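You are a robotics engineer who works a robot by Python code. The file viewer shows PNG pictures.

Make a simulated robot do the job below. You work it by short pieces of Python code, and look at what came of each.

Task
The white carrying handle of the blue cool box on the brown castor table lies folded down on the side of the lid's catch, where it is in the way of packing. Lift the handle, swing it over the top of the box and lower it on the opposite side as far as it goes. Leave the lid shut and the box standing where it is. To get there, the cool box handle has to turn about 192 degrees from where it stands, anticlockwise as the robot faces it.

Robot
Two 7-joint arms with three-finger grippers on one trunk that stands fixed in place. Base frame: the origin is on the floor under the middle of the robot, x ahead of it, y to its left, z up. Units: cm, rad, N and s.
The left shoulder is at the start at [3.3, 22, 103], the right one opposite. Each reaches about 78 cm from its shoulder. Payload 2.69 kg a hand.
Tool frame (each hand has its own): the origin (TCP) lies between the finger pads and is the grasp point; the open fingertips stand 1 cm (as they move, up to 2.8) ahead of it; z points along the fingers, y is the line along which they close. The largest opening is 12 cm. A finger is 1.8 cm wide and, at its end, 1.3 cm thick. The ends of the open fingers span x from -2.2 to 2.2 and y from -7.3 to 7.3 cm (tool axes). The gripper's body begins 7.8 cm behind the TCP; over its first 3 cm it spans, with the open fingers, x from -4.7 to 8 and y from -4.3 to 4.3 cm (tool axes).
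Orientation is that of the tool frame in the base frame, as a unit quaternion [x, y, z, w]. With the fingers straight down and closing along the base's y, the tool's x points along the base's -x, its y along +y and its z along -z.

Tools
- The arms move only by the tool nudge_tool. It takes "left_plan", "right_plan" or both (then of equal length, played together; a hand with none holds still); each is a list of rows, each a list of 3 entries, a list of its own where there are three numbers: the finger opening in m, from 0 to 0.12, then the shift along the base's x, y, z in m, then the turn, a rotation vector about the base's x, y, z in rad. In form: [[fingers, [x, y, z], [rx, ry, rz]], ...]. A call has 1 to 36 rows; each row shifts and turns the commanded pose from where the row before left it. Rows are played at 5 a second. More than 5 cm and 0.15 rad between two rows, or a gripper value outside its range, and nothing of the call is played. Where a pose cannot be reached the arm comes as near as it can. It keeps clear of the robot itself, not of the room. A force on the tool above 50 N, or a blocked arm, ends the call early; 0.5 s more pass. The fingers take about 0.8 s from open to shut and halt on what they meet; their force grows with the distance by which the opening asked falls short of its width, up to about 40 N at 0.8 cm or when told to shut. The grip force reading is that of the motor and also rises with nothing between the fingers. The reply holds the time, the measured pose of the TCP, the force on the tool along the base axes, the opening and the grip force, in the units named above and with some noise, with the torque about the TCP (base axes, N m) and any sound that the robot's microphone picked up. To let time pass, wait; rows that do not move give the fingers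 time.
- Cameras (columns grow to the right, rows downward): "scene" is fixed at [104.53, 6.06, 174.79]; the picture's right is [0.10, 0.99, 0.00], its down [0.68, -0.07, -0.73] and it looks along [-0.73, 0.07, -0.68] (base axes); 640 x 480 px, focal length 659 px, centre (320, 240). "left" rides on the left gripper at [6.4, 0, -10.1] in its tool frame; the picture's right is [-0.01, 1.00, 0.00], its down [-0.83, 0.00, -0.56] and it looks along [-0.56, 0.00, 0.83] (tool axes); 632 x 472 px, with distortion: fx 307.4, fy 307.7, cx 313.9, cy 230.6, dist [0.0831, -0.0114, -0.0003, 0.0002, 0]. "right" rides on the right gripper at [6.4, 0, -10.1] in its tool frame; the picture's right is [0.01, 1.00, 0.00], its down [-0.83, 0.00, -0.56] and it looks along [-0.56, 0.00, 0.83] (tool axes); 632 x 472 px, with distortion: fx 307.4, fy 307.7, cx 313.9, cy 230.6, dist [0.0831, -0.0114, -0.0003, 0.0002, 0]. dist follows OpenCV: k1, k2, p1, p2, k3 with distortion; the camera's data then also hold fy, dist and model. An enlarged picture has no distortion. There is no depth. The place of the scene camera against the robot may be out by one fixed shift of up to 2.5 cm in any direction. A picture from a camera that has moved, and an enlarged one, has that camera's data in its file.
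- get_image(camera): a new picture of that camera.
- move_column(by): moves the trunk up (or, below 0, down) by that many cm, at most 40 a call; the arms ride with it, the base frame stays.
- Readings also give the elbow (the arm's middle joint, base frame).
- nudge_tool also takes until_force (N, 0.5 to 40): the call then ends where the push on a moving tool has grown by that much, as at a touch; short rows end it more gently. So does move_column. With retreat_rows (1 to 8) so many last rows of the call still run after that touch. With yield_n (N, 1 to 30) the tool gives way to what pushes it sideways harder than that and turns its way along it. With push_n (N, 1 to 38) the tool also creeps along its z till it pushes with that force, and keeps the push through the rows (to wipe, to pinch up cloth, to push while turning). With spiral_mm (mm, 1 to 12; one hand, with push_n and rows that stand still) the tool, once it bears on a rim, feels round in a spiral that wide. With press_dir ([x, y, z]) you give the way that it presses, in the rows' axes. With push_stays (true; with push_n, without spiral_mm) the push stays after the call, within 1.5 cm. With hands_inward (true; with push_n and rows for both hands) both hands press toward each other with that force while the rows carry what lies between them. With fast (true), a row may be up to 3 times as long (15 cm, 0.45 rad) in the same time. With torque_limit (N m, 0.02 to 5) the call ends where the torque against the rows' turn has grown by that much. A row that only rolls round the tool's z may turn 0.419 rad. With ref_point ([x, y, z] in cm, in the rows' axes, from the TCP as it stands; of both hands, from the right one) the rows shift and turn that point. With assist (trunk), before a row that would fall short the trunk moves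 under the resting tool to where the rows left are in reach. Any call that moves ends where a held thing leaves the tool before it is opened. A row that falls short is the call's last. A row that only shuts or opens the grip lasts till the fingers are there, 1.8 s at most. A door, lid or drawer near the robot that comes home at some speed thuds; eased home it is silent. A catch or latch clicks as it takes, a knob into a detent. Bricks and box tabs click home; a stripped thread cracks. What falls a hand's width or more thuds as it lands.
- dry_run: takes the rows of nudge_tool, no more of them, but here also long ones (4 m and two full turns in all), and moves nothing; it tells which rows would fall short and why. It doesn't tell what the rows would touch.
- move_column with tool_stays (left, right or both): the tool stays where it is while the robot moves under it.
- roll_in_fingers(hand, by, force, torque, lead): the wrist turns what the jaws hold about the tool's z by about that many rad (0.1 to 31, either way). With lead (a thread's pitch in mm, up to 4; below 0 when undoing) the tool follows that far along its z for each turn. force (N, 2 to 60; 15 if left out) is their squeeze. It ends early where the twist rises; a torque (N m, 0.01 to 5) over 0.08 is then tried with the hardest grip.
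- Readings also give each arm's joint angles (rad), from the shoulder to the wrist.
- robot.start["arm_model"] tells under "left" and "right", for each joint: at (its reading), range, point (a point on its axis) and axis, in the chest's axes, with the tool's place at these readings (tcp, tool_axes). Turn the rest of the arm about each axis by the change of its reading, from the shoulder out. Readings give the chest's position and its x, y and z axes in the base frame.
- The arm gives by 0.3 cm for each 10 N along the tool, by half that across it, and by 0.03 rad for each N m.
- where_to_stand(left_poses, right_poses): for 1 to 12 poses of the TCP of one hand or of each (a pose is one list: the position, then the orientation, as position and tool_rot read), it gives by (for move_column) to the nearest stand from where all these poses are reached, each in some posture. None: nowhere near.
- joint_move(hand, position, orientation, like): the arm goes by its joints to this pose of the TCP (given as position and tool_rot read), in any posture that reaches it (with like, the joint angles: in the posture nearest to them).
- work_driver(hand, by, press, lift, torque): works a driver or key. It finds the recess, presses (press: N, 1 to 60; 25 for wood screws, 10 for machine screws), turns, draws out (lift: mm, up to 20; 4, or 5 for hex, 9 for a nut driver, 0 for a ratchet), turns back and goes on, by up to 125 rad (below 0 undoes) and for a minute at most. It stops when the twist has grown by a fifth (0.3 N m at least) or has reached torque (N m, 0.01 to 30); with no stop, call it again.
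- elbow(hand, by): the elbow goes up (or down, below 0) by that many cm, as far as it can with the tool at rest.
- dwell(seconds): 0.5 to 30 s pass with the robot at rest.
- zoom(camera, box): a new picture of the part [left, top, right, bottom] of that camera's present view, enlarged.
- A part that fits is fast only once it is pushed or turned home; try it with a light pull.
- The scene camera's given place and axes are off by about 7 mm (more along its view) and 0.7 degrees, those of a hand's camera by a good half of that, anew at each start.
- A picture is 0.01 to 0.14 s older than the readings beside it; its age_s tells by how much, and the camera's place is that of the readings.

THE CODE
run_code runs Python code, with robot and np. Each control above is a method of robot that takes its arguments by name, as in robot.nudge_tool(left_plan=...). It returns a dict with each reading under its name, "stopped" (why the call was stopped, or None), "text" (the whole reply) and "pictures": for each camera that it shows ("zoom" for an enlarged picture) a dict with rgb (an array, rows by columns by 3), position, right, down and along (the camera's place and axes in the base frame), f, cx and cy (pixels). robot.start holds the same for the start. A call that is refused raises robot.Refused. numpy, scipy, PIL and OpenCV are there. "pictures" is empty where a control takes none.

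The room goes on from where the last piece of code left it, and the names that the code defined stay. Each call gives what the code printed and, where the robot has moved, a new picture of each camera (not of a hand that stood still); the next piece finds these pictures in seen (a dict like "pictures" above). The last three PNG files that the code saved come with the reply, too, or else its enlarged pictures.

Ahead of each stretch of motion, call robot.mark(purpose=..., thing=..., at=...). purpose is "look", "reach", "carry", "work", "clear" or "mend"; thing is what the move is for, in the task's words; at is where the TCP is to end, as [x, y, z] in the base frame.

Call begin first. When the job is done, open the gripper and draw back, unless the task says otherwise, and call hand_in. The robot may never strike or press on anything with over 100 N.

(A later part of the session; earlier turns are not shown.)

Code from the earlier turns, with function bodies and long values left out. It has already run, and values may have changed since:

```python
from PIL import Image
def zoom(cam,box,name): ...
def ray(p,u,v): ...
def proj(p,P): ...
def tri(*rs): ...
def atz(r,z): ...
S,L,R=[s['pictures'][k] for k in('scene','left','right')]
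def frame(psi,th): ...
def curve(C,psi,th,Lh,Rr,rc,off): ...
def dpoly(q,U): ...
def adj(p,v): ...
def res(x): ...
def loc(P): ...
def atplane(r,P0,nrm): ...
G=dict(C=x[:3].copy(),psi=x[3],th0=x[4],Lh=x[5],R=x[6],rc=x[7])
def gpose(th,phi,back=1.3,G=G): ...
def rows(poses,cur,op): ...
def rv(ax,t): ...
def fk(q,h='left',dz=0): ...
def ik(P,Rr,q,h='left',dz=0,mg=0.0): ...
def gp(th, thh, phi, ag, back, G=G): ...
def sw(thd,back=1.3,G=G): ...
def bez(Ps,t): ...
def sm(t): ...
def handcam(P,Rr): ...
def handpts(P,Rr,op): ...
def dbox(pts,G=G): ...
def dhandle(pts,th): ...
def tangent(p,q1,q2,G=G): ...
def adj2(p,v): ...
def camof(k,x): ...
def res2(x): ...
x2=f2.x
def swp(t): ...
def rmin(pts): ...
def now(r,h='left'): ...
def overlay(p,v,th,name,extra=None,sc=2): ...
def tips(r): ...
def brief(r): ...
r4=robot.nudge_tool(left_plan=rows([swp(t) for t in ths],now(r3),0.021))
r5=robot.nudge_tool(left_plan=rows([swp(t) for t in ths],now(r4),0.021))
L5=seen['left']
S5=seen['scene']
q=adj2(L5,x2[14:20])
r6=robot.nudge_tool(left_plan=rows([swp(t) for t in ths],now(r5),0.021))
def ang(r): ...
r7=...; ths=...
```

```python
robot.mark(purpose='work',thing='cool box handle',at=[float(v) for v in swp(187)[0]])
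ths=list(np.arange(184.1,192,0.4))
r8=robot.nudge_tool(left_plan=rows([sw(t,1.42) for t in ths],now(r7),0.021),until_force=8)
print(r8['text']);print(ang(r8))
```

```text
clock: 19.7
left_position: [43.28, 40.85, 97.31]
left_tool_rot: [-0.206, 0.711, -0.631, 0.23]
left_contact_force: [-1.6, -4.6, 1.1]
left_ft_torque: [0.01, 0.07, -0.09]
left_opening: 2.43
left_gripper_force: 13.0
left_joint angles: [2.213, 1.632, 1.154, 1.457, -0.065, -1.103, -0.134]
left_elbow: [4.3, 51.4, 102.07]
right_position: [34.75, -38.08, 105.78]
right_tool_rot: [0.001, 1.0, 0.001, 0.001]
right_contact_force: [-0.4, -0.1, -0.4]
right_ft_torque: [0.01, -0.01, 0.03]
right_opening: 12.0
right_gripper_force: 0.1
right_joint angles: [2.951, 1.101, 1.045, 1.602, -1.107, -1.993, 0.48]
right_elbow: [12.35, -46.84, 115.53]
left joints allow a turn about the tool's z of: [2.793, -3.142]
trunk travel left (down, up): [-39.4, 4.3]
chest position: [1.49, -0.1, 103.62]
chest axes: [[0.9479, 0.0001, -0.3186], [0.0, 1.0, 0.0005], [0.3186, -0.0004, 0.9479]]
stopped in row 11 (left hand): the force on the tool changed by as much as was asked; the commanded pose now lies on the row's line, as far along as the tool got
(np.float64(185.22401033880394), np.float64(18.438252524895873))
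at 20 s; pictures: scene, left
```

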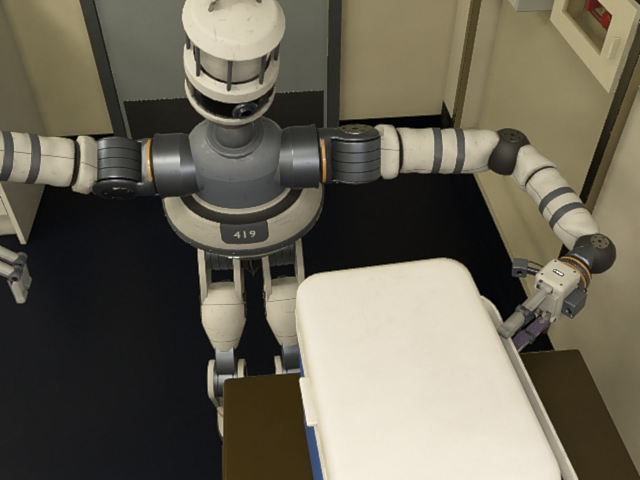

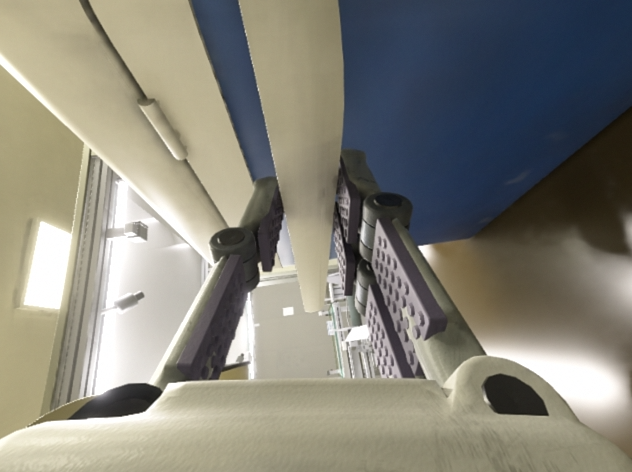

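```python
n_=frame(G['psi'],np.radians(186))[2]
robot.mark(purpose='work',thing='cool box handle',at=[float(v) for v in now(r8)[0]+n_*0.33])
st=[float(v) for v in n_*0.0011]
r9=robot.nudge_tool(left_plan=[[0.021,st,[0,0,0]]]*3+[[0.021,[0,0,0],[0,0,0]]]*2)
print(r9['text']);print(ang(r9))
```

```text
clock: 20.7
left_position: [43.28, 40.85, 97.29]
left_tool_rot: [-0.207, 0.709, -0.633, 0.233]
left_contact_force: [0.1, -2.7, 9.1]
left_mean force: [-0.37, -3.51, 9.13]
left_ft_torque: [-0.09, -0.13, -0.1]
left_opening: 2.43
left_gripper_force: 12.6
left_joint angles: [2.21, 1.634, 1.148, 1.459, -0.054, -1.096, -0.143]
left_elbow: [4.15, 51.29, 101.95]
right_position: [34.62, -38.06, 105.68]
right_tool_rot: [0.001, 1.0, 0.001, 0.0]
right_contact_force: [0.5, -0.3, 0.7]
right_mean force: [-0.25, -0.25, -0.22]
right_ft_torque: [0.02, 0.0, -0.02]
right_opening: 12.0
right_gripper_force: 0.0
right_joint angles: [2.95, 1.101, 1.044, 1.604, -1.108, -1.993, 0.48]
right_elbow: [12.35, -46.84, 115.53]
left joints allow a turn about the tool's z of: [2.793, -3.142]
trunk travel left (down, up): [-39.4, 4.3]
chest position: [1.4, -0.01, 103.64]
chest axes: [[0.9482, 0.0002, -0.3175], [0.0, 1.0, 0.0008], [0.3175, -0.0007, 0.9482]]
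(np.float64(185.25069170365424), np.float64(18.442893213795983))
at 21 s; pictures: scene
```

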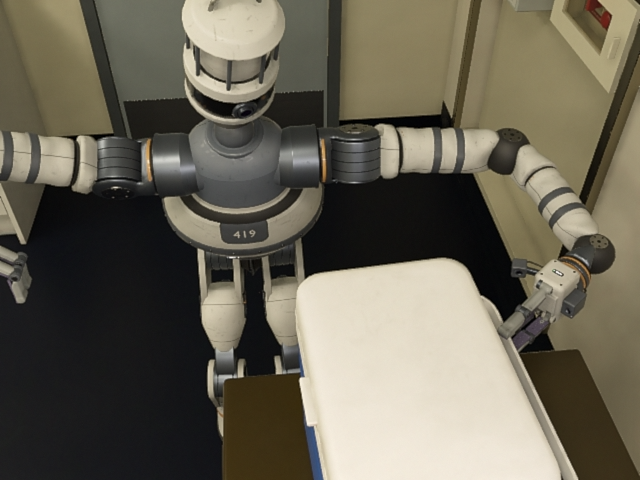

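```python
P9,R9=now(r9);zt=R9.as_matrix()[:,2]
end=P9+np.array([-11,7.5,10])
ctrl=[P9,P9-zt*8,end-[-2,0,6],end]
tt=[0.05,0.14,0.26,0.4,0.55,0.7,0.83,0.94,1]
back=rows([(bez(ctrl,t),R9) for t in tt],(P9,R9),[0.055]*3+[0.08]*6)
d=robot.dry_run(left_plan=back);print(d['text'])
if 'every row' in d['text']:
    robot.mark(purpose='clear',thing='cool box handle',at=[float(v) for v in end])
    r10=robot.nudge_tool(left_plan=[[0.055,[0,0,0],[0,0,0]]]+back)
    print(r10['text'])
```

```text
every row is in reach
clock: 25.3
left_position: [32.32, 48.38, 106.94]
left_tool_rot: [-0.211, 0.711, -0.631, 0.229]
left_contact_force: [0.2, 0.0, -0.6]
left_ft_torque: [-0.02, 0.0, -0.01]
left_opening: 8.02
left_gripper_force: 0.0
left_joint angles: [2.299, 1.848, 1.552, 1.353, -0.325, -1.499, 0.284]
left_elbow: [-1.42, 50.67, 100.96]
right_position: [34.64, -38.08, 105.79]
right_tool_rot: [0.001, 1.0, 0.0, 0.001]
right_contact_force: [-0.5, -0.1, -0.2]
right_ft_torque: [-0.03, -0.01, 0.01]
right_opening: 12.0
right_gripper_force: 0.1
right_joint angles: [2.95, 1.101, 1.045, 1.602, -1.107, -1.993, 0.48]
right_elbow: [12.35, -46.84, 115.53]
left joints allow a turn about the tool's z of: [3.491, -2.967]
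trunk travel left (down, up): [-39.4, 4.4]
chest position: [1.42, 0.04, 103.64]
chest axes: [[0.948, 0.0, -0.3184], [0.0, 1.0, 0.0], [0.3184, 0.0, 0.948]]
at 25 s; pictures: scene, left
```

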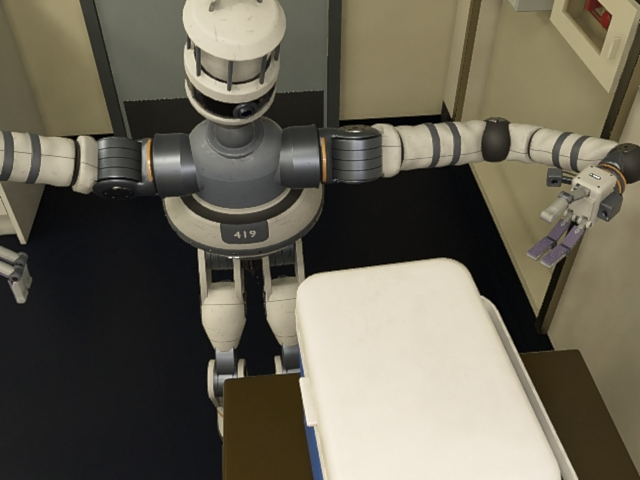

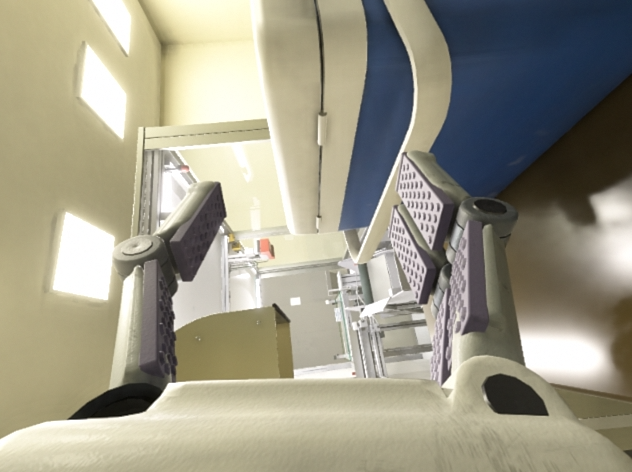

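```python
overlay(seen['left'],x2[14:20],G['th0']+np.radians(192),'o1.png')
Image.fromarray(np.clip(np.abs(seen['scene']['rgb'].astype(int)-S['rgb'].astype(int))*3,0,255).astype('uint8')).save('diff.png')
```

```text
at 25 s; pictures: o1.png, diff.png
```

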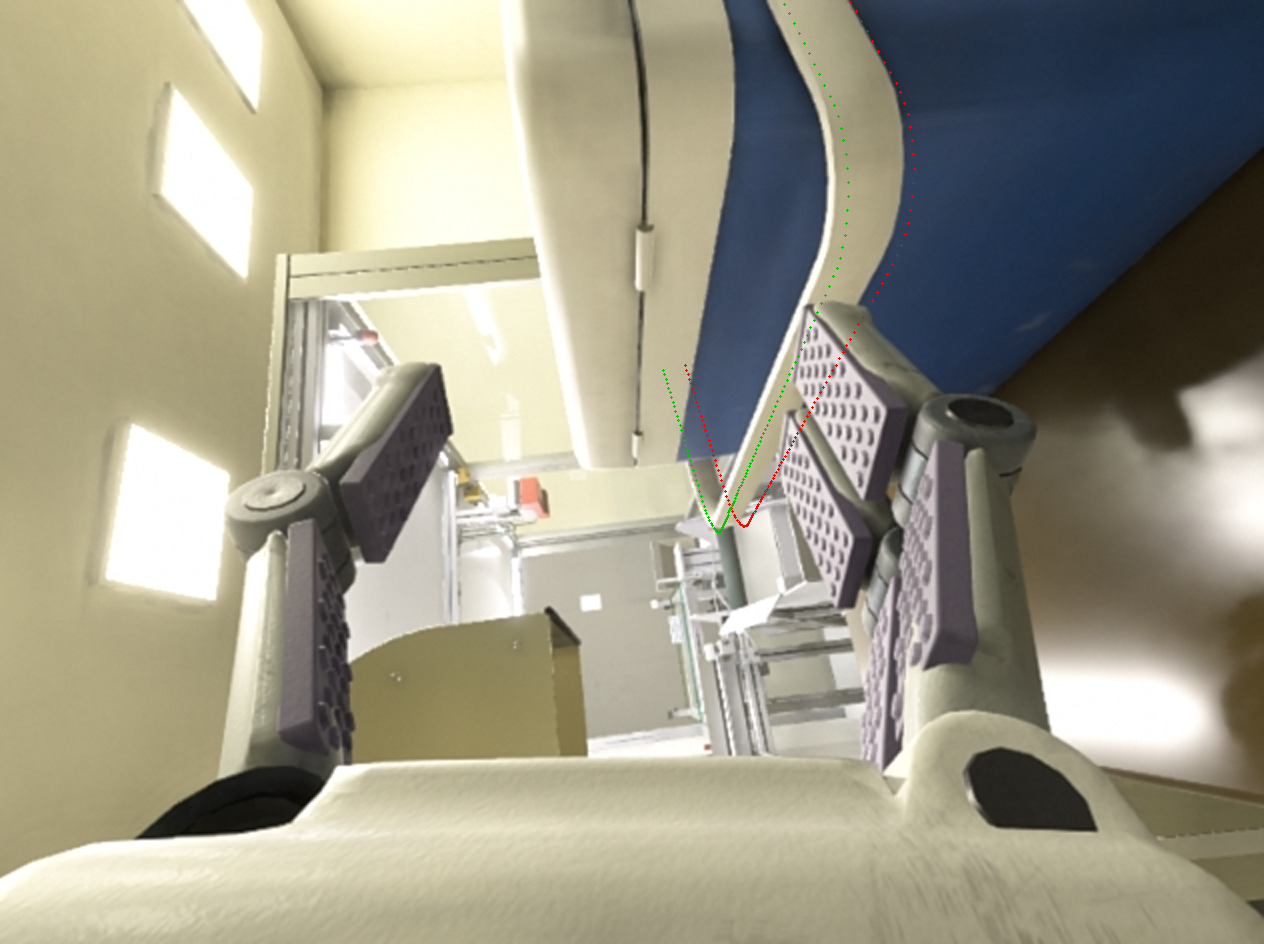

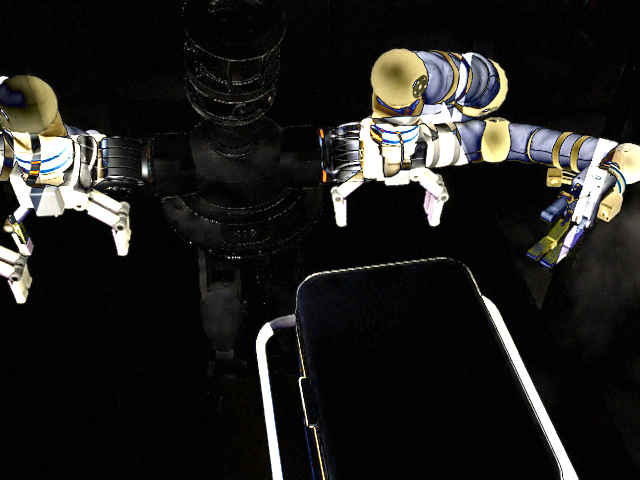

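Request:
hand_in()

```text
Handed in.
```

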